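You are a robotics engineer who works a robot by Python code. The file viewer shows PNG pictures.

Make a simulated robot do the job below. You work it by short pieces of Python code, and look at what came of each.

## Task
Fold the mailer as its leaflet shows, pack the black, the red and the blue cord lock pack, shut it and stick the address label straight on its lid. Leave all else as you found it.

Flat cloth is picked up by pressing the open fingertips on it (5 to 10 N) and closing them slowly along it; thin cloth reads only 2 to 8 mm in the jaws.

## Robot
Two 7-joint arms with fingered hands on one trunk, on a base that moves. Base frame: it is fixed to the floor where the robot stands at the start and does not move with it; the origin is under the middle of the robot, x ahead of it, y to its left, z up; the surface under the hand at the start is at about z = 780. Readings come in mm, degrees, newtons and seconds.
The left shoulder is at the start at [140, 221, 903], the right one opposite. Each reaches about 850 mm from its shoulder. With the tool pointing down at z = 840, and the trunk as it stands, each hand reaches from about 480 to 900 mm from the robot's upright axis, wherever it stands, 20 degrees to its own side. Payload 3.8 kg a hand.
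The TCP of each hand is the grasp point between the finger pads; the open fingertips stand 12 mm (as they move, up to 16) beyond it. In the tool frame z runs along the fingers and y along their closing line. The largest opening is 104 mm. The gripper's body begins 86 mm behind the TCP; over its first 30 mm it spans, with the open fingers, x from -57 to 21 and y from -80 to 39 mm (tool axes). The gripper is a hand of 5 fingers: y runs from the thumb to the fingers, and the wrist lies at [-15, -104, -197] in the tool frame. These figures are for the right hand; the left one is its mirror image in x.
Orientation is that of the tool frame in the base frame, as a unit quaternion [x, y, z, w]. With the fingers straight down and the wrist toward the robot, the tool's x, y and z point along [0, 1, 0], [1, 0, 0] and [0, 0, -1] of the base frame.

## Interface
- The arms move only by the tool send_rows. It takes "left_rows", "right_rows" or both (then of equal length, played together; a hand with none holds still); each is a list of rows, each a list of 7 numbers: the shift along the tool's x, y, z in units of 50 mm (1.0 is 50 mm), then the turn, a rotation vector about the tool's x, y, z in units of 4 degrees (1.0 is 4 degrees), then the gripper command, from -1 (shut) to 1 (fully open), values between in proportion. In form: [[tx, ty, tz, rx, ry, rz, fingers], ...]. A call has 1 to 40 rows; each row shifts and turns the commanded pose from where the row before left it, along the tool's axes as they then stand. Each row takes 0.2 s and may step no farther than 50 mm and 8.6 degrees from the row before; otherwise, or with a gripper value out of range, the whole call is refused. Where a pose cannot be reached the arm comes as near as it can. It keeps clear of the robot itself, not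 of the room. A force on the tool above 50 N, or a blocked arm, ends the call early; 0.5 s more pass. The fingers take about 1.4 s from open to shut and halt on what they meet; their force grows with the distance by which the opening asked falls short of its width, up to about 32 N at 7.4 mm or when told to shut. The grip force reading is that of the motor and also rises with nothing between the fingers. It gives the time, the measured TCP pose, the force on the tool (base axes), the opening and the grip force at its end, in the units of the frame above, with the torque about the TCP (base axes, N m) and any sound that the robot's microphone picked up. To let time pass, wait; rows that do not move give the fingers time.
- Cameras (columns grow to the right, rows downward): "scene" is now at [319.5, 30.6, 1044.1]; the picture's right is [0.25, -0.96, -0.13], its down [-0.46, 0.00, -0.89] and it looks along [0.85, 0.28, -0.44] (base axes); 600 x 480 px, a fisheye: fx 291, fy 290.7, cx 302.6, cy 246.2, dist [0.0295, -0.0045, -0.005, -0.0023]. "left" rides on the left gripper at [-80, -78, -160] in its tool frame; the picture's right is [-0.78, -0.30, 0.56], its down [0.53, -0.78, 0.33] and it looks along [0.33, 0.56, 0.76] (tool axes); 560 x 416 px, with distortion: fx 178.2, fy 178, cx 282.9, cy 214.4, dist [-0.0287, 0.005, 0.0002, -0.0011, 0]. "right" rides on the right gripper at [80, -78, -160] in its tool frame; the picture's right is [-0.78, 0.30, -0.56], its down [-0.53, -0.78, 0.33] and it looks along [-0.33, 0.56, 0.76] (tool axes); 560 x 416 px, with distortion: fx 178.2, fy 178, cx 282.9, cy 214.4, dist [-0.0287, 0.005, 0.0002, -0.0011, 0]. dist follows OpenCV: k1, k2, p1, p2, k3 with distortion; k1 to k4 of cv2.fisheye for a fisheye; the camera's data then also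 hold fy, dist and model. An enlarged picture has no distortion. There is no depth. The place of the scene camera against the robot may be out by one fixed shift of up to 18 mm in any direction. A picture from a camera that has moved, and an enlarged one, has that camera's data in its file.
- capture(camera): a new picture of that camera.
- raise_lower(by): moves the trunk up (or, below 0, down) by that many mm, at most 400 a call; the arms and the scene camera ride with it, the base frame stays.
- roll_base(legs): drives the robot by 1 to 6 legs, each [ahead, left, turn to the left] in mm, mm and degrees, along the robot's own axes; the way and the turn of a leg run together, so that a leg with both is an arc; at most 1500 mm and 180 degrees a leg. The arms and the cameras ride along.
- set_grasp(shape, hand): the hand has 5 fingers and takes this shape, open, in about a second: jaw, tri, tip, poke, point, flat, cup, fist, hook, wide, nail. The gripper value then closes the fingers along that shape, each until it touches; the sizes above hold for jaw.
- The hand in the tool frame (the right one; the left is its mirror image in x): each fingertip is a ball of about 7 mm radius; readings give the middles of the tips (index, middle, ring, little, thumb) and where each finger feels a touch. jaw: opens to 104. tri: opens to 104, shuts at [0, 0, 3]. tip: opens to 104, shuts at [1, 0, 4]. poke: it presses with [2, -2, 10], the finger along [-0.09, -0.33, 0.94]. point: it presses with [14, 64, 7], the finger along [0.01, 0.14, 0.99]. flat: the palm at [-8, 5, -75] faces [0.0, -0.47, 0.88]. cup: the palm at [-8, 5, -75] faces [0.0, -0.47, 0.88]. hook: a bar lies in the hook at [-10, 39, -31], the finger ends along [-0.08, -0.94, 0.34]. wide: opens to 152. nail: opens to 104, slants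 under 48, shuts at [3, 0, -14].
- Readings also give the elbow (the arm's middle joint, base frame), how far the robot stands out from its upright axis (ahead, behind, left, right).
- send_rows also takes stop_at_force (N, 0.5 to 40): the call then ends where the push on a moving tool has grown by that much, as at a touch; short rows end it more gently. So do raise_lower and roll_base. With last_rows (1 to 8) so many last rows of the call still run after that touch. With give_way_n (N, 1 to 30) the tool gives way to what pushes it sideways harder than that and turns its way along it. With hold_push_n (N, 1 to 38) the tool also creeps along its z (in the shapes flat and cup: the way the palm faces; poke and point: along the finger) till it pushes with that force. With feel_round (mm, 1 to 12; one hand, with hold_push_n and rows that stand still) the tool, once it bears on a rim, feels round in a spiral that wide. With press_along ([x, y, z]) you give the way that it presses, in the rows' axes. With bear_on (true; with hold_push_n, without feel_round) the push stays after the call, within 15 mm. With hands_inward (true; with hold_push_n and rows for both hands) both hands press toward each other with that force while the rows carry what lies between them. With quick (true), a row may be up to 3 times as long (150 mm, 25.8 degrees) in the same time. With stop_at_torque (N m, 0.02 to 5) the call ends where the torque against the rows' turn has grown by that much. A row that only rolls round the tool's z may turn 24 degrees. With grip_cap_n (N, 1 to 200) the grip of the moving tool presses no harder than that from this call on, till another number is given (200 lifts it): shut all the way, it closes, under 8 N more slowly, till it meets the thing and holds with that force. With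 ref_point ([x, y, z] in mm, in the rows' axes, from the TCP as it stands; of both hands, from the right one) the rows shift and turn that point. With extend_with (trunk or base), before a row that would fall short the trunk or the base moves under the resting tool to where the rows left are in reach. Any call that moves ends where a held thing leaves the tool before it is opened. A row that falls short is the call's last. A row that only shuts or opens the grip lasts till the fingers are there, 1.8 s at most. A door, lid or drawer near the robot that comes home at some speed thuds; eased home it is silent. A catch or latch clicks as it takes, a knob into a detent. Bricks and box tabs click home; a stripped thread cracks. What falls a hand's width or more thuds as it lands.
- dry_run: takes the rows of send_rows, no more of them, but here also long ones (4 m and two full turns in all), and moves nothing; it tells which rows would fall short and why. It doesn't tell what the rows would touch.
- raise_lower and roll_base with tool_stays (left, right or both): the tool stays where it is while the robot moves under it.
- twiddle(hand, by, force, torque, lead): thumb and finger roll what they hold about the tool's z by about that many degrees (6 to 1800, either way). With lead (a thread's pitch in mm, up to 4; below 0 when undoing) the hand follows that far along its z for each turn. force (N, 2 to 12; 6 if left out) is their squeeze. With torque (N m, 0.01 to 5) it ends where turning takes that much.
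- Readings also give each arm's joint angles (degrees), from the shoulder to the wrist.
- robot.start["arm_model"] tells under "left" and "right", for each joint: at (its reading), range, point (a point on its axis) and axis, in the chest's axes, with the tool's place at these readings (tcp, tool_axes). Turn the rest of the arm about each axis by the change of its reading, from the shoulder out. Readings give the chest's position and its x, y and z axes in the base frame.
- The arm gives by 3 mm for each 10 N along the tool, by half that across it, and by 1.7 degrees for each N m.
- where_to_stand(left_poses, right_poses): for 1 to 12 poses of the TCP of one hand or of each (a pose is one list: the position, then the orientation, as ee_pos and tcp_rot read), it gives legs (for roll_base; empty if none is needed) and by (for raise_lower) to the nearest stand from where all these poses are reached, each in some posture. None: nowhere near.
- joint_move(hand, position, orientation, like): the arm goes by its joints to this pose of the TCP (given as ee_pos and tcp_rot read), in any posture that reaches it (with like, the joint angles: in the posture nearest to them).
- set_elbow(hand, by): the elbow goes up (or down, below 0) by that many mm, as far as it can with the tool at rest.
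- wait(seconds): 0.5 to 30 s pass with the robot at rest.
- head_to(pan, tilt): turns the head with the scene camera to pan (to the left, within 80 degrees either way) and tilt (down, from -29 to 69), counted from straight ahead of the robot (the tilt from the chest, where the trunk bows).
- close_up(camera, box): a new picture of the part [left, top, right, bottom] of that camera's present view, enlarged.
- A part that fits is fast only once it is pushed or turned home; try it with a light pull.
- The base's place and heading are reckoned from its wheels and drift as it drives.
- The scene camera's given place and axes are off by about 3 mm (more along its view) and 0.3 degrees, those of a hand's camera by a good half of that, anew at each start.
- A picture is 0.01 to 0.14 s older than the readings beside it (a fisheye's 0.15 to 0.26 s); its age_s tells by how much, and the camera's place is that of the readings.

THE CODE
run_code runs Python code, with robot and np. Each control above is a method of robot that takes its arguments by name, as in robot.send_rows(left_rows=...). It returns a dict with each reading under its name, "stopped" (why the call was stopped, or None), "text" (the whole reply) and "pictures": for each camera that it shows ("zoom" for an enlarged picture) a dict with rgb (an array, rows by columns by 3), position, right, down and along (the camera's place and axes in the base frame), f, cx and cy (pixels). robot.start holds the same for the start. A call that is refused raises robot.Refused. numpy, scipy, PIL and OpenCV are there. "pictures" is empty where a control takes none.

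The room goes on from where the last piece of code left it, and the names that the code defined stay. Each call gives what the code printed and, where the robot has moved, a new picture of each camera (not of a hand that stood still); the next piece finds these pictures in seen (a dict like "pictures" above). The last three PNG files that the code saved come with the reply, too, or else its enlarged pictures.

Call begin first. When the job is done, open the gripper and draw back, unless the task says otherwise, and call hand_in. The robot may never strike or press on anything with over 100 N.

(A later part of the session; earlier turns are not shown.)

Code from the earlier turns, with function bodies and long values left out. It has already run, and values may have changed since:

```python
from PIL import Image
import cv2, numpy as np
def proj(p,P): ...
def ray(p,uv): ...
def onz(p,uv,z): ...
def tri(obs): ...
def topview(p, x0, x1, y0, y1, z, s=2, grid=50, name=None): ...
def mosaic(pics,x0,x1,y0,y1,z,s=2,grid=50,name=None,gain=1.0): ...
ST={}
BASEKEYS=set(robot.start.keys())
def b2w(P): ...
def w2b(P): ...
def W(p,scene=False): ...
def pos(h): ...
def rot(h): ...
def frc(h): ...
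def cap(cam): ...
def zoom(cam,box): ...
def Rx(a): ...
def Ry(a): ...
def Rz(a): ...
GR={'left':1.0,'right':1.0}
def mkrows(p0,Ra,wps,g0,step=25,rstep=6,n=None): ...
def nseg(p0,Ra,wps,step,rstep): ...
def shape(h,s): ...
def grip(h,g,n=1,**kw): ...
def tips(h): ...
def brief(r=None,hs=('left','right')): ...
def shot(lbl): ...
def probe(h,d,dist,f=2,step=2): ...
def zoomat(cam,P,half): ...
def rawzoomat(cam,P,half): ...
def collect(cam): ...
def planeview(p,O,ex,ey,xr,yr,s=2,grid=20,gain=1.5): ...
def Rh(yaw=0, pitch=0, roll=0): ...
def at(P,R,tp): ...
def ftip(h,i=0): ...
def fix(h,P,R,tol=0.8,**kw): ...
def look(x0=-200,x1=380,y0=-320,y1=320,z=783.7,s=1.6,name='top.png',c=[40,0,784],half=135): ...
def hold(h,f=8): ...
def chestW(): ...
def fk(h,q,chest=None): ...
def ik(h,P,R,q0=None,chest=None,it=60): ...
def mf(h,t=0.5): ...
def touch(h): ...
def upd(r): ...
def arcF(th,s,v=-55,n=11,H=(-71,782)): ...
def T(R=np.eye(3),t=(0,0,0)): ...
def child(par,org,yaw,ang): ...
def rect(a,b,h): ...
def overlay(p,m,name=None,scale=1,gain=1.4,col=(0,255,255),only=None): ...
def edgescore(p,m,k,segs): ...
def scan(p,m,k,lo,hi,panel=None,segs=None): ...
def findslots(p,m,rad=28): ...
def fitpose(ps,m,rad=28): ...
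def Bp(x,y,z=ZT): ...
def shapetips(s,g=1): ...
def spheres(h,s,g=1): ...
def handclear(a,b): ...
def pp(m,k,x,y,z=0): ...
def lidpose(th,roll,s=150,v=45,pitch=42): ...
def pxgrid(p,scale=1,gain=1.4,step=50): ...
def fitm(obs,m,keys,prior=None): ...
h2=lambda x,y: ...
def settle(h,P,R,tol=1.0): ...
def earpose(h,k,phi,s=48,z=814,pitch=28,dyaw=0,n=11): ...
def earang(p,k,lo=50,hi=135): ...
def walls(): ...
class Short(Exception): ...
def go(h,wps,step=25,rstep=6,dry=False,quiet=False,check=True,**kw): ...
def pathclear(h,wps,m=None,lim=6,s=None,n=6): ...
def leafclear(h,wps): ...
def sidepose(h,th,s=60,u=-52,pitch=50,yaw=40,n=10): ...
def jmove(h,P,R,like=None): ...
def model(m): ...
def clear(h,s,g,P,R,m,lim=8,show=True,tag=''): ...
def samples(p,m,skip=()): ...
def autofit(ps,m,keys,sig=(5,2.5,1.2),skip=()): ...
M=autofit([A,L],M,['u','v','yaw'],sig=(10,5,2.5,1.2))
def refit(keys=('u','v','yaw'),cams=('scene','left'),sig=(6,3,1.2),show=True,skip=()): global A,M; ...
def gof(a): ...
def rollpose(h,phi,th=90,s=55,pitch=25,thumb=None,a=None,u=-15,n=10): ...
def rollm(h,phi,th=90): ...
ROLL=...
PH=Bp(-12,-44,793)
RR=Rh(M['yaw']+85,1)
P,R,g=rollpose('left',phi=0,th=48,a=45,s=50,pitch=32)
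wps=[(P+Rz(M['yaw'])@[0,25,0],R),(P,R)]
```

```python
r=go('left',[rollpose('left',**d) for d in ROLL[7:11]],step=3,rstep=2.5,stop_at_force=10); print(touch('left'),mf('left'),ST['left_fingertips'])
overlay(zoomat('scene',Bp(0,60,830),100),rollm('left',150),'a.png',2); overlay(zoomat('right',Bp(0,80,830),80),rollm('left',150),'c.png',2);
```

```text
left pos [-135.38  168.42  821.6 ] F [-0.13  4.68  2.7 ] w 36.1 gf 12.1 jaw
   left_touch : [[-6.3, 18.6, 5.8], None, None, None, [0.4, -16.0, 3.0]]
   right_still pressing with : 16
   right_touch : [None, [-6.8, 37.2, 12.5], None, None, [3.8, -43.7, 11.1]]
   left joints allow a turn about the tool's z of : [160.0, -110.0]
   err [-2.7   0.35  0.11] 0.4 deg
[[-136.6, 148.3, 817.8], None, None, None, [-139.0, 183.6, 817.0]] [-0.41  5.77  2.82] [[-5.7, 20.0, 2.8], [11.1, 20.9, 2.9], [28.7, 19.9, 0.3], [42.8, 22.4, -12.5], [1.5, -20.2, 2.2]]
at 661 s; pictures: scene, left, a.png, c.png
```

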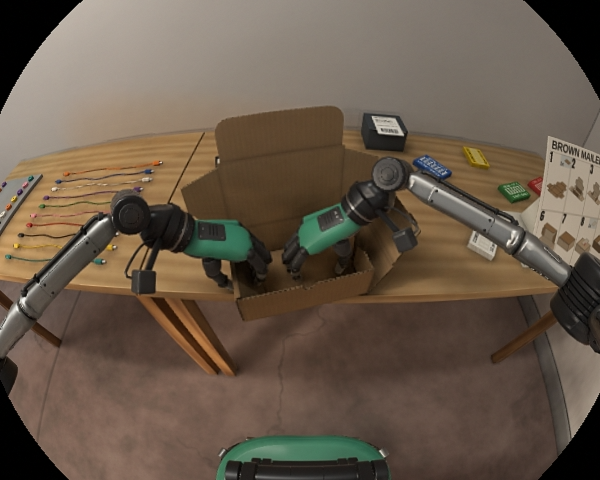

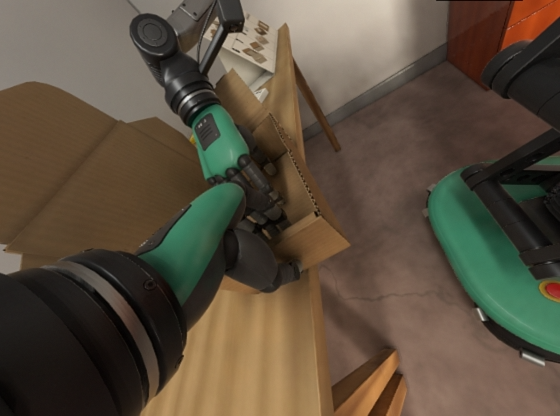

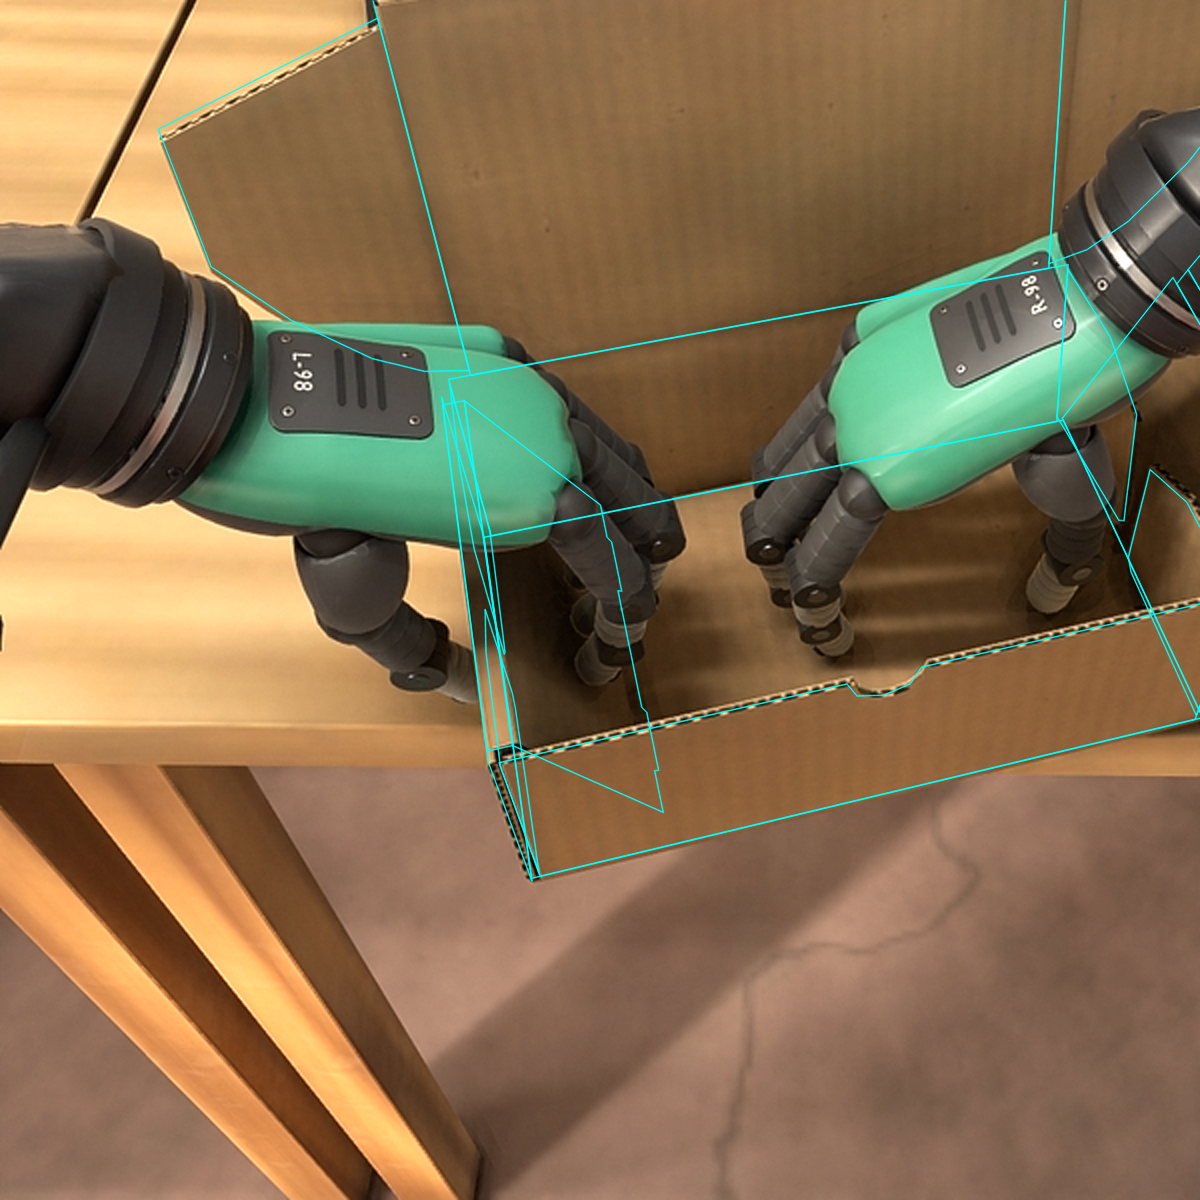

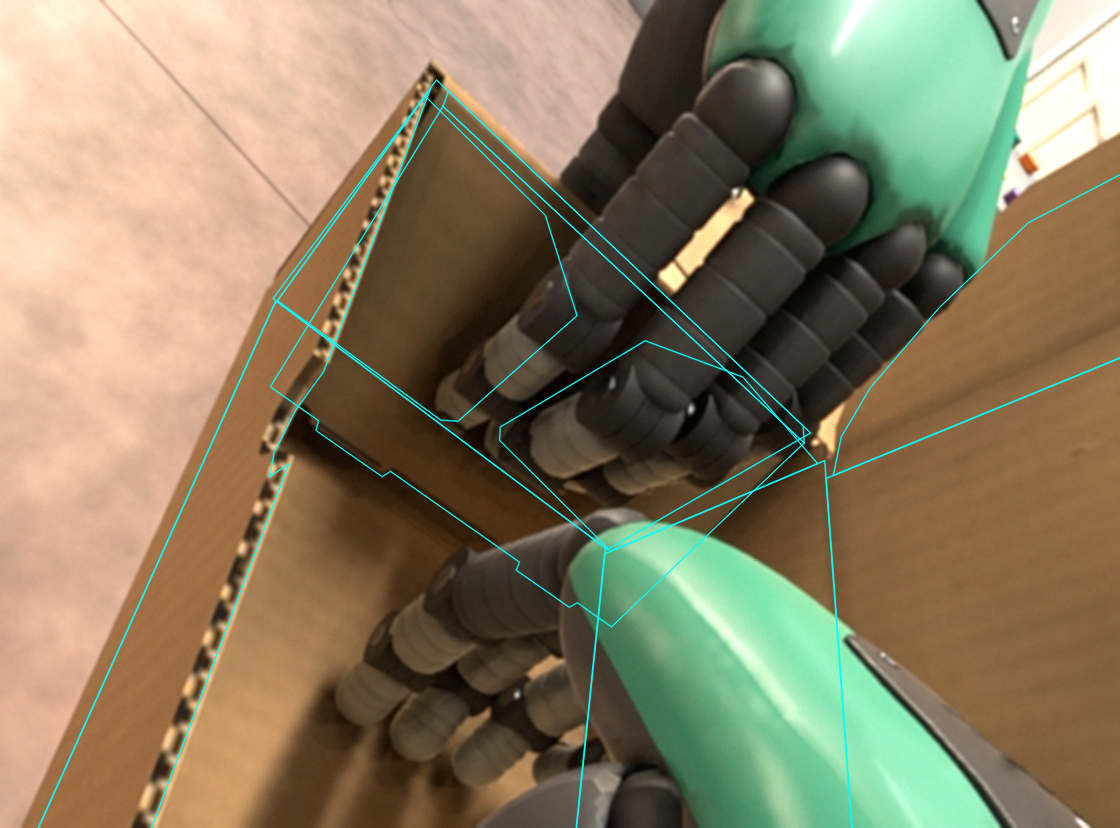

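```python
for d in [dict(phi=163,thumb=11,s=47,pitch=3,n=9),dict(phi=172,thumb=10.5,s=47,pitch=1,n=9),dict(phi=180,thumb=10,s=47,pitch=0,n=8.5)]:
    r=go('left',[rollpose('left',**d)],step=2,rstep=2,stop_at_force=12); print(touch('left'),mf('left'),ST['left_fingertips'],GR['left'])
overlay(zoomat('scene',Bp(0,60,830),100),rollm('left',180),'a.png',2); Image.fromarray(pxgrid(zoomat('right',Bp(0,80,820),70),2,2.0)).save('c.png')
```

```text
left pos [-135.76  172.65  817.1 ] F [-3.74  7.46  4.  ] w 23.8 gf 5.9 jaw
   left_touch : [[-6.5, 10.9, 3.9], [11.6, 10.8, 4.2], None, None, [-1.1, -10.2, 2.2]]
   right_still pressing with : 16
   right_touch : [[9.7, 40.9, 12.1], [-7.0, 35.9, 11.9], None, None, [4.3, -43.9, 10.8]]
   left joints allow a turn about the tool's z of : [160.0, -110.0]
   err [-1.82 -0.29  0.26] 0.3 deg
[[-139.3, 160.3, 813.7], [-121.8, 164.9, 813.5], None, None, [-139.4, 182.1, 814.4]] [-2.22  3.75  3.7 ] [[-5.5, 20.1, 4.0], [11.6, 21.0, 2.9], [27.2, 18.4, 0.1], [42.3, 19.4, -12.6], [0.1, -18.2, 2.9]] -0.5018673372852169
left pos [-134.25  179.42  813.6 ] F [-3.64  7.75  0.5 ] w 16.9 gf 14.7 jaw
   left_touch : [[-4.4, 7.0, 2.0], [10.8, 6.5, 0.6], None, None, [-0.3, -3.3, -0.3]]
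   right_still pressing with : 16
   right_touch : [[10.1, 40.1, 11.8], [-8.4, 36.1, 11.9], None, None, [3.8, -45.7, 12.0]]
   left joints allow a turn about the tool's z of : [160.0, -110.0]
   err [ 0.47  3.5  -1.03] 0.5 deg
[[-136.8, 171.5, 811.7], [-122.2, 175.8, 813.0], None, None, [-135.4, 182.5, 813.9]] [-1.92  5.28  1.19] [[-6.8, 12.9, 3.1], [11.1, 16.0, 3.5], [26.8, 15.0, -0.5], [43.1, 15.1, -11.9], [-0.3, -12.2, 1.8]] -0.6450290009742818
left pos [-134.91  179.64  812.5 ] F [-2.18  1.99 -0.3 ] w 14.2 gf 21.0 jaw
   left_touch : [[-4.7, 6.4, 2.8], [10.4, 6.4, 1.6], [27.9, 5.4, 0.9], None, [-1.3, -2.5, 1.4]]
   right_still pressing with : 16
   right_touch : [[9.3, 40.7, 12.0], [-8.0, 37.5, 11.5], None, None, [4.4, -44.2, 11.2]]
   left joints allow a turn about the tool's z of : [160.0, -110.0]
   err [ 0.61  0.66 -0.7 ] 0.6 deg
[[-137.9, 172.2, 809.8], [-123.2, 176.0, 811.0], [-106.5, 181.4, 811.6], None, [-136.8, 181.7, 811.1]] [-0.8   0.93  0.2 ] [[-5.4, 10.2, 2.6], [10.4, 12.3, 2.7], [26.8, 10.6, 0.5], [42.7, 10.6, -12.6], [-1.1, -9.1, 0.7]] -0.7884615384615383
at 666 s; pictures: scene, left, a.png, c.png
```

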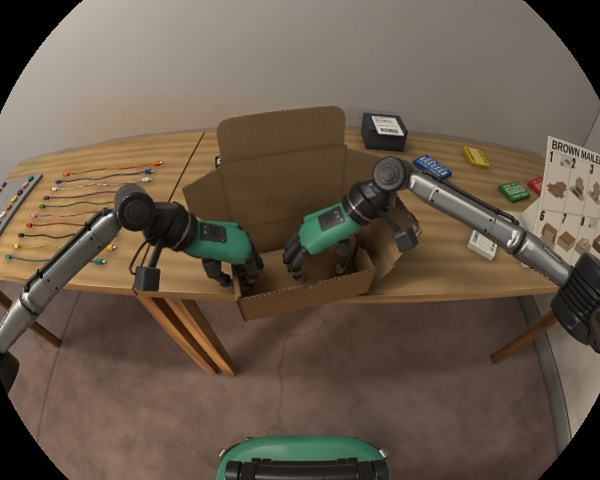

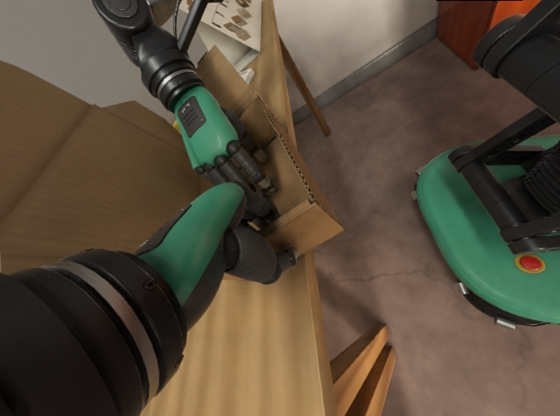

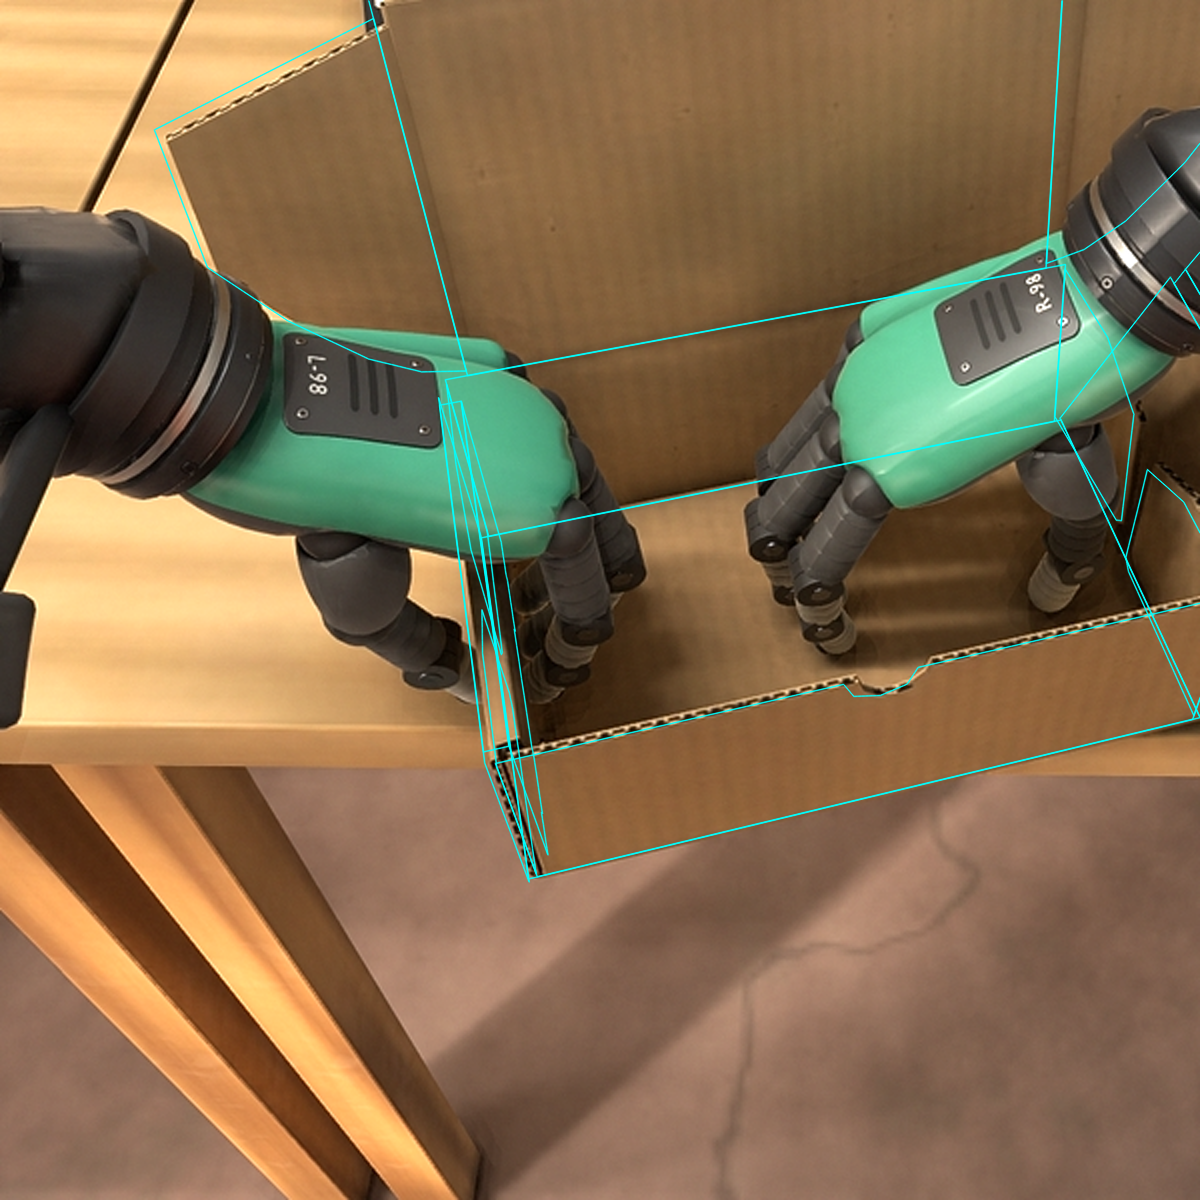

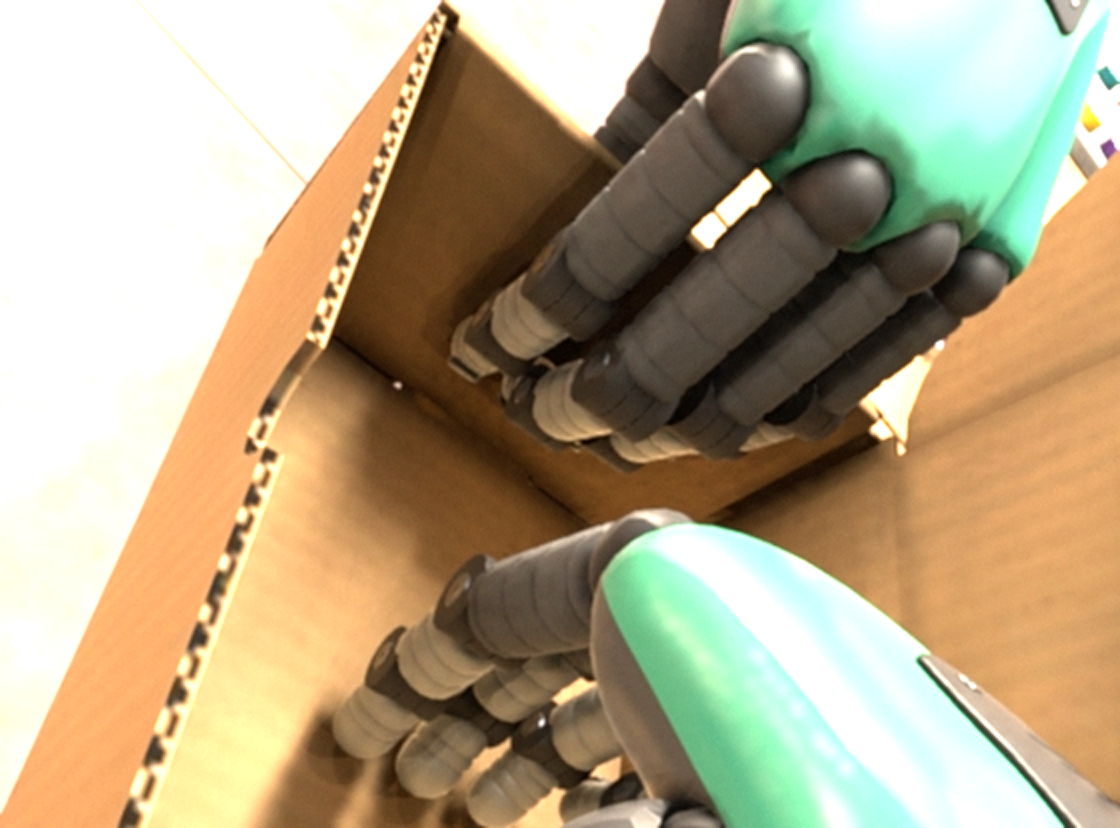

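```python
SND=[]
_upd2=upd
def upd(r):
    t=r.get('text','')
    for ln in t.split('\n'):
        if any(w in ln.lower() for w in('click','sound','heard','thud','crack','microphone')): print('>>>',ln); SND.append((r.get('t'),ln))
    return _upd2(r)
r=grip('left',-1,3,grip_cap_n=200); print(r['text'])
```

```text
t: 667.0
left_ee_pos: [341.2, 368.8, 812.8]
left_tcp_rot: [0.959, 0.283, 0.002, 0.0]
left_contact_force: [-2.5, 0.2, 0.0]
left_mean force: [-1.36, 0.72, -0.07]
left_torque: [0.0, -0.01, -0.23]
left_grip_width: 8.8
left_gripper_force: 31.9
left_shape: jaw
left_fingertips: [[-3.1, 10.0, 3.9], [9.6, 10.4, 2.2], [27.1, 10.3, 0.4], [43.2, 10.2, -12.4], [-1.0, -7.9, 1.3]]
left_touch: [[-3.6, 5.8, 3.0], [10.1, 6.1, 2.1], [26.9, 6.1, -0.2], [42.6, 6.8, -11.7], [-0.9, -4.1, 1.1]]
left_joint angles: [46.0, 52.3, -44.5, 114.0, 80.1, -67.5, -31.2]
left_elbow: [-2.3, 595.2, 966.9]
right_ee_pos: [424.2, 247.0, 793.4]
right_tcp_rot: [-0.238, 0.971, 0.006, 0.003]
right_contact_force: [2.8, -3.7, 16.3]
right_mean force: [2.16, -3.35, 16.88]
right_still pressing with: 16
right_torque: [-0.12, -0.08, 0.01]
right_grip_width: 60.3
right_gripper_force: 0.1
right_shape: jaw
right_fingertips: [[5.3, 37.8, 4.3], [-11.3, 38.0, 4.2], [-27.3, 38.6, -0.2], [-42.5, 40.7, -11.0], [-1.1, -38.7, 2.0]]
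right_touch: [[10.2, 40.2, 12.0], [-8.5, 38.2, 11.8], -, -, [4.6, -43.9, 11.5]]
right_joint angles: [71.6, 34.6, -71.9, 89.1, 96.5, -66.4, -55.1]
right_elbow: [340.8, -136.8, 997.1]
left joints allow a turn about the tool's z of: [160.0, -110.0]
trunk travel left (down, up): [-195.0, 261.0]
robot x, y, heading: [-48.6, 120.6, 18.2]
stands out: [573.0, 368.0, 518.0, 439.0]
chest position: [-26.6, 124.9, 1122.0]
chest axes: [[0.935, 0.3073, -0.177], [-0.3122, 0.95, 0.0003], [0.1682, 0.055, 0.9842]]
head pan, tilt: [0.0, 40.1]
at 667 s; pictures: scene, right
```

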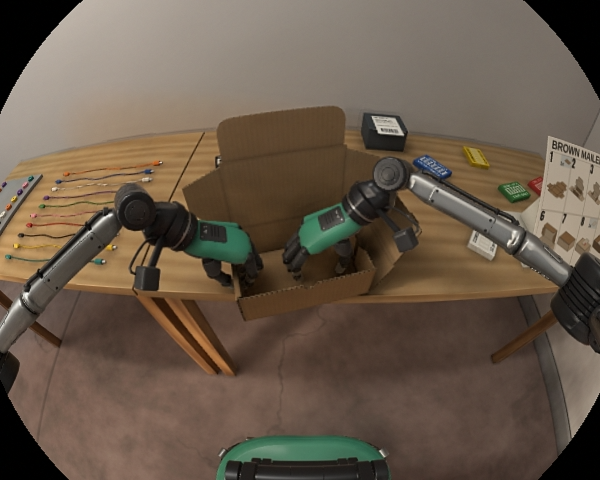

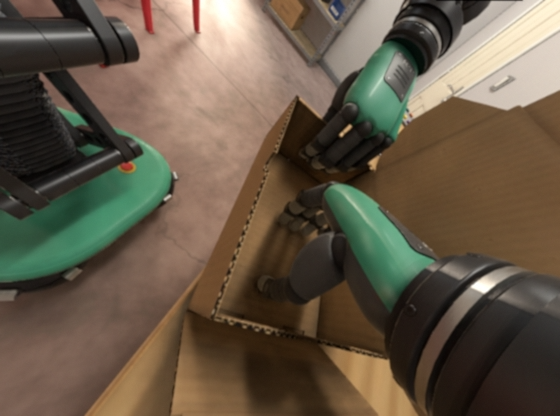

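```python
print([k for k in ST if k not in BASEKEYS])
grip('left',-0.7); r=grip('left',-0.4); r=grip('left',-0.4,3); brief(r,('left',)); print(touch('left'))
Image.fromarray(pxgrid(zoomat('right',Bp(0,80,820),70),2,1.6)).save('c.png')
overlay(zoomat('scene',Bp(0,60,830),100),rollm('left',180),'a.png',2);
```

```text
["right joints allow a turn about the tool's z of", 'left_mean force', 'right_mean force', 'stopped in row 13 (right hand)', 'stopped in row 9 (right hand)', "left joints allow a turn about the tool's z of", 'stopped in row 8 (left hand)', 'left_still pressing with', 'stopped in row 8 (right hand)', 'stopped in row 7 (left hand)', 'right hand out of reach, approached as far as the arm can', 'right_still pressing with', 'stopped in row 7 (right hand)', 'stopped in row 6 (right hand)', 'stopped in row 10 (left hand)', 'left hand out of reach, approached as far as the arm can', 'left_touch', 'right_touch']
left pos [-133.87  179.93  813.  ] F [ 0.41  0.28 -0.5 ] w 30.6 gf 0.0 jaw
   left_mean force : [0.09, -0.07, -0.11]
   right_mean force : [1.34, -2.55, 16.6]
   right_still pressing with : 16
   right_touch : [None, [-7.8, 38.2, 11.4], None, None, [3.9, -44.4, 10.9]]
   left joints allow a turn about the tool's z of : [160.0, -110.0]
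None
at 670 s; pictures: scene, left, c.png, a.png
```

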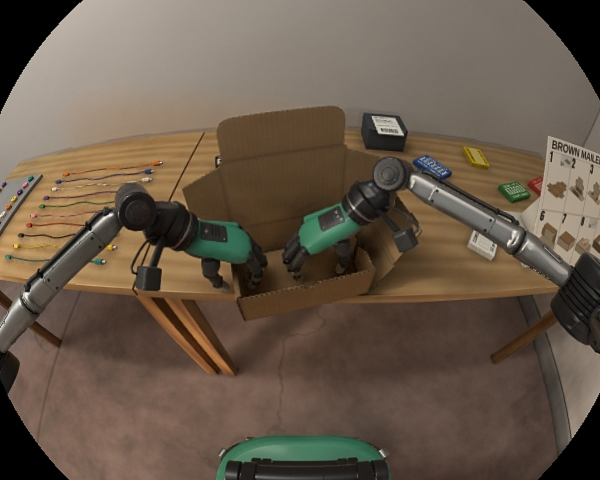

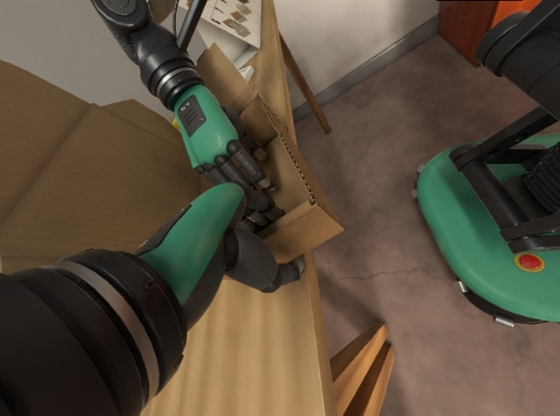

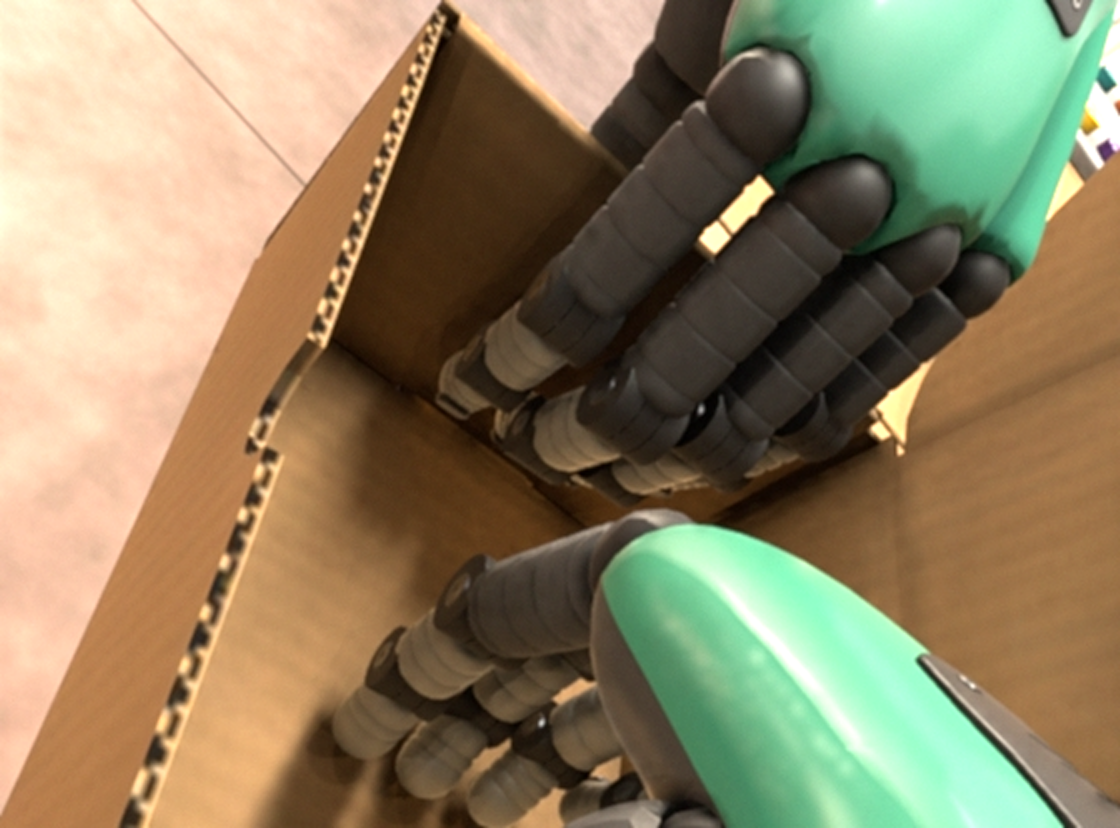

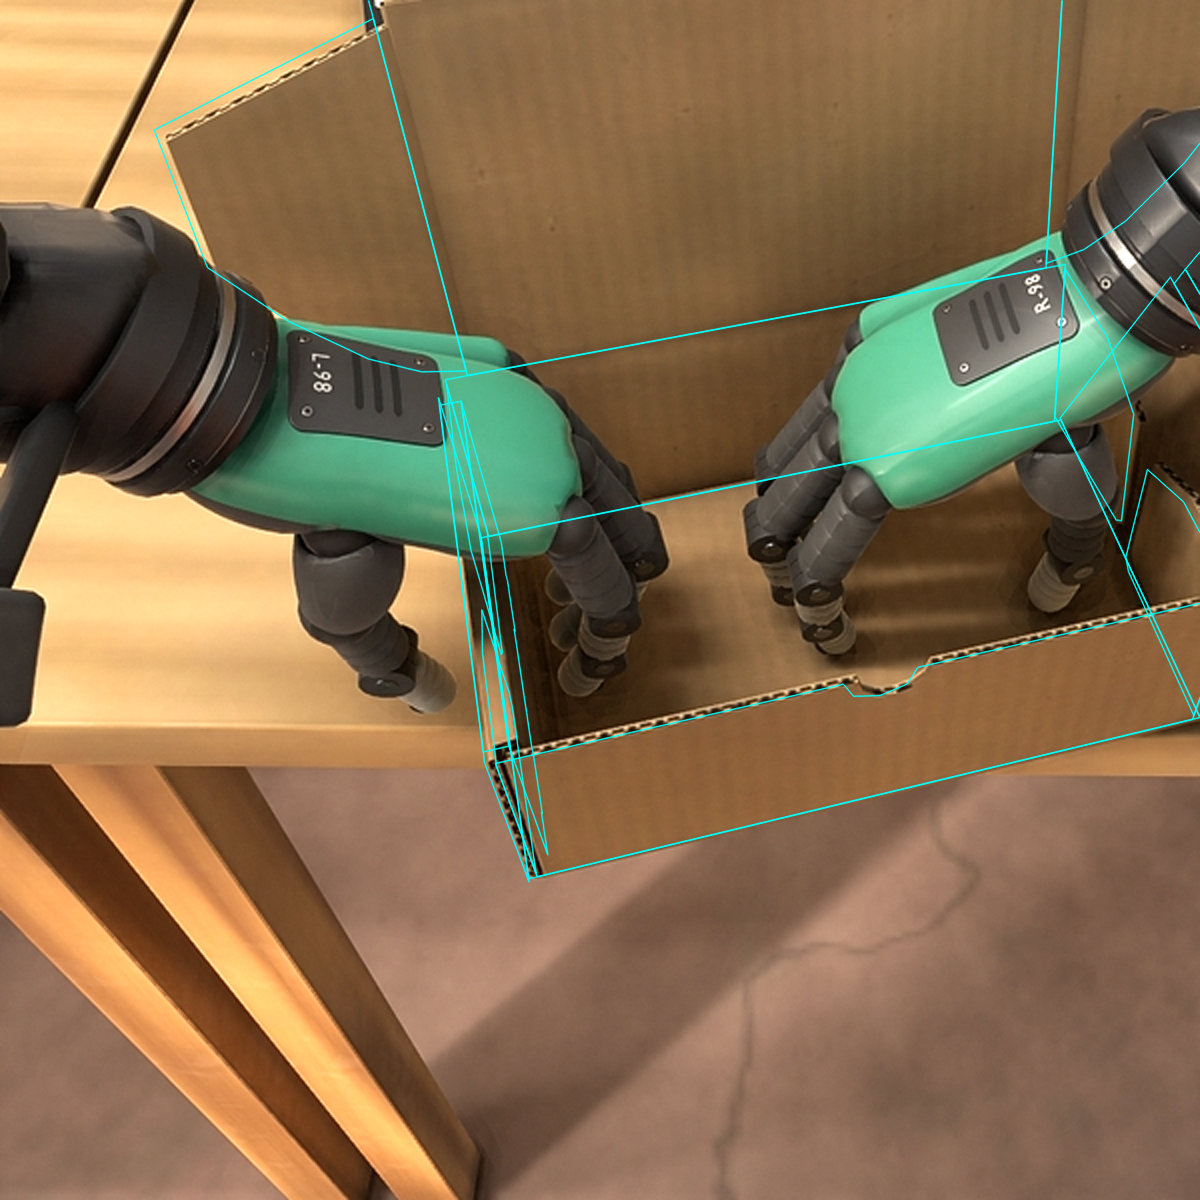

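```python
M.update(L=90,L1=90,L2=90,B=83.5)
P,R,g=rollpose('right',phi=0,th=46,a=45,s=50,pitch=32)
wps=[(Bp(-14,-38,900),None),(Bp(-25,-60,965),None),(Bp(-25,-235,975),R,g),(P+Rz(M['yaw'])@[0,-25,0],R),(P,R)]
pathclear('right',wps,lim=8); leafclear('right',wps[2:])
ROLL[0]=dict(phi=0,th=56,a=45,s=50,pitch=32)
print(go('right',wps+[rollpose('right',**d) for d in ROLL],dry=True))
go('right',wps[:3],step=18,quiet=True)
RL=Rh(M['yaw']-85,1)
w2=[(pos('left')+[0,0,80],None),(Bp(-12,38,893),RL,gof(38)),(Bp(-12,38,806),RL)]
pathclear('left',w2,lim=5)
go('left',w2[:1],step=15,quiet=True)
Image.fromarray(pxgrid(zoomat('right',Bp(0,100,800),45),2,1.6)).save('c.png')
go('left',w2[1:2],step=15,quiet=True); settle('left',w2[1][0],RL)
refit(['u','v','yaw','B','F','R','L'],cams=('scene',));
```

```text
clear right {'base': (7, 'midT+', np.float64(0.1))} hands (46, 'idxP', 'idxP')
leaflet clearance [73, 24, 47] elbow [-306. -324. 1009.]
every row is in reach
True
clear left {} hands (180, 'idxP', 'midT')
{'u': -90.8, 'v': 72.7, 'yaw': 14.3, 'B': 84.6, 'F': 88.3, 'R': 64.5, 'L': 93.1} score 0.112
at 679 s; pictures: scene, right, left, c.png, a.png
```

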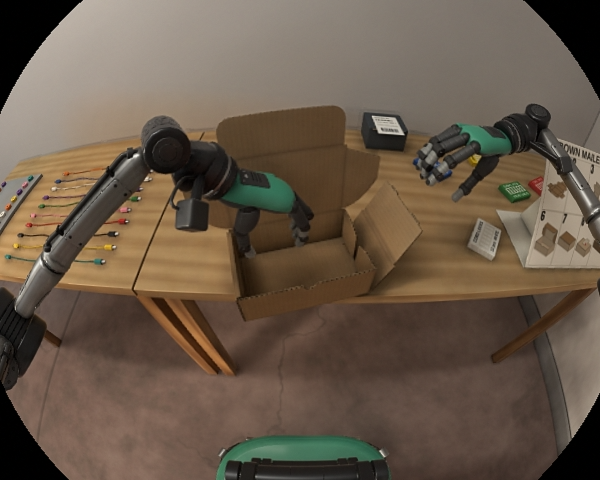

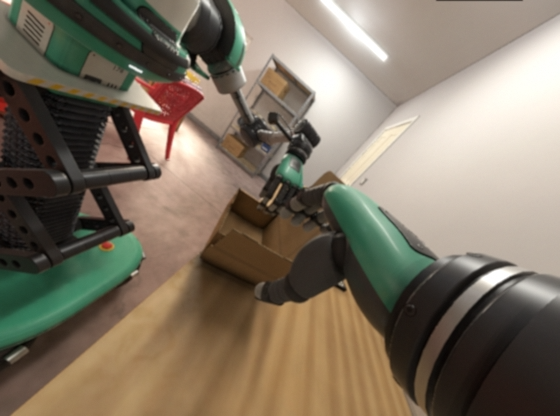

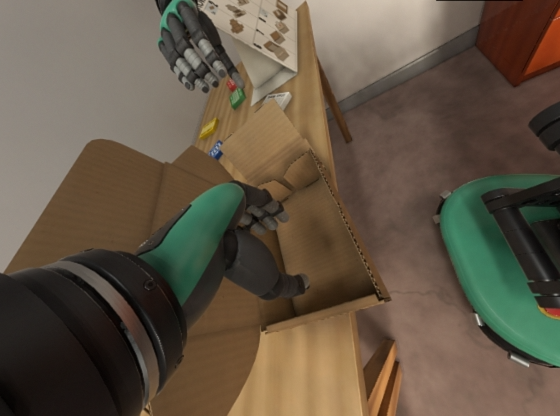

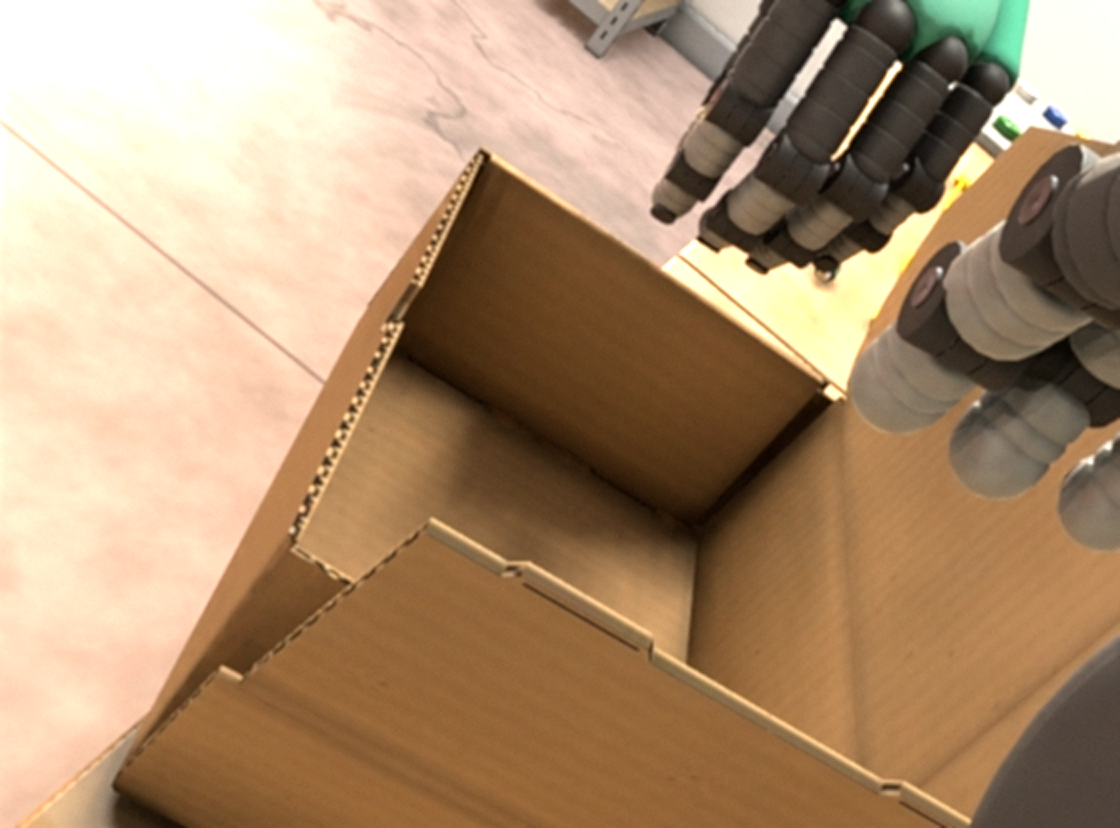

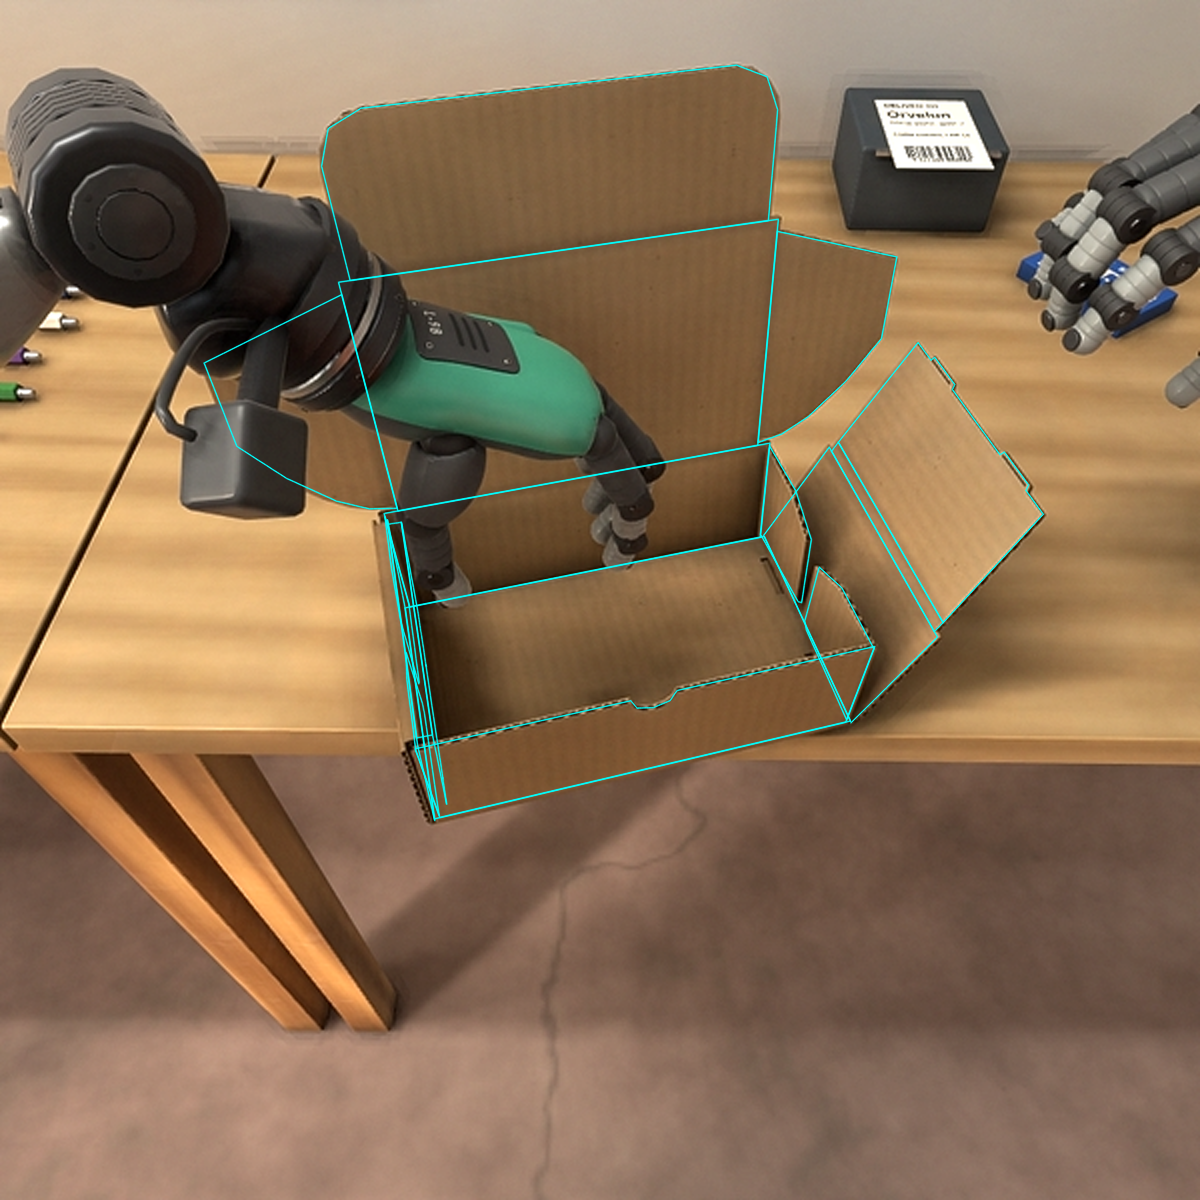

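```python
M.update(L=90,v=73.5)
RL=Rh(M['yaw']-85,1)
go('left',[(Bp(-6,38,893),RL),(Bp(-6,38,806),RL)],step=15,quiet=True); probe('left',[0,0,-1],20,f=3); hold('left',16); print(touch('left'))
P,R,g=rollpose('right',phi=0,th=50,a=45,s=50,pitch=32)
wps=[(P+Rz(M['yaw'])@[0,-10,45],R),(P,R)]
pathclear('right',wps,lim=8); leafclear('right',wps)
ROLL[0]=dict(phi=0,th=58,a=45,s=50,pitch=32)
go('right',wps,step=12,quiet=True,stop_at_force=5); settle('right',P,R)
go('right',[rollpose('right',**d) for d in ROLL[:7]],step=4,rstep=3,stop_at_force=9); print(touch('right'),mf('right'))
overlay(zoomat('scene',Bp(0,-40,850),120),rollm('right',90),'a.png',2);
```

```text
STOPPED stopped in row 9 (left hand): the force on the tool changed by as much as was asked; the commanded pose now lies on the row's line, as far along as the tool got
probe stopped in row 9 (left hand): the force on the tool changed by as much as was asked; the commanded pose now lies on the row's line, as far along as the tool got pos [-107.2   108.35  796.4 ] F [-0.79 -1.11  1.3 ] tip [-100.34   70.19  792.12]
left pos [-107.26  108.16  795.7 ] F [ 0.1  -0.98 17.1 ] w 64.4 gf 9.3 jaw
   left_mean force : [0.38, -0.77, 13.16]
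   left_still pressing with : 16
   left_touch : [[-10.6, 40.9, 12.1], [6.6, 37.0, 11.6], None, None, [-4.3, -43.9, 12.6]]
   right_mean force : [0.06, 0.01, -0.03]
   left joints allow a turn about the tool's z of : [160.0, -110.0]
[[-103.7, 66.0, 783.9], [-88.7, 75.4, 784.3], None, None, [-125.9, 148.1, 782.9]]
clear right {} hands (184, 'idxP', 'midT')
leaflet clearance [39, 48] elbow [-309. -329. 1004.]
STOPPED stopped in row 5 (left hand): the held thing left the tool; the commanded pose is now the measured one
right pos [-83.34 -18.89 854.7 ] F [0.79 0.47 2.1 ] w 61.6 gf 0.1 jaw
   left_still pressing with : 16
   left_touch : [None, None, None, None, [-4.3, -42.6, 10.4]]
   right_touch : [None, [-10.5, 38.5, 11.7], None, None, None]
   right joints allow a turn about the tool's z of : [230.0, -100.0]
   err [-0.66  0.21  1.03] 0.3 deg
[None, [-82.9, 22.3, 860.6], None, None, None] [0.71 0.09 1.82]
at 700 s; pictures: scene, right, left, a.png
```

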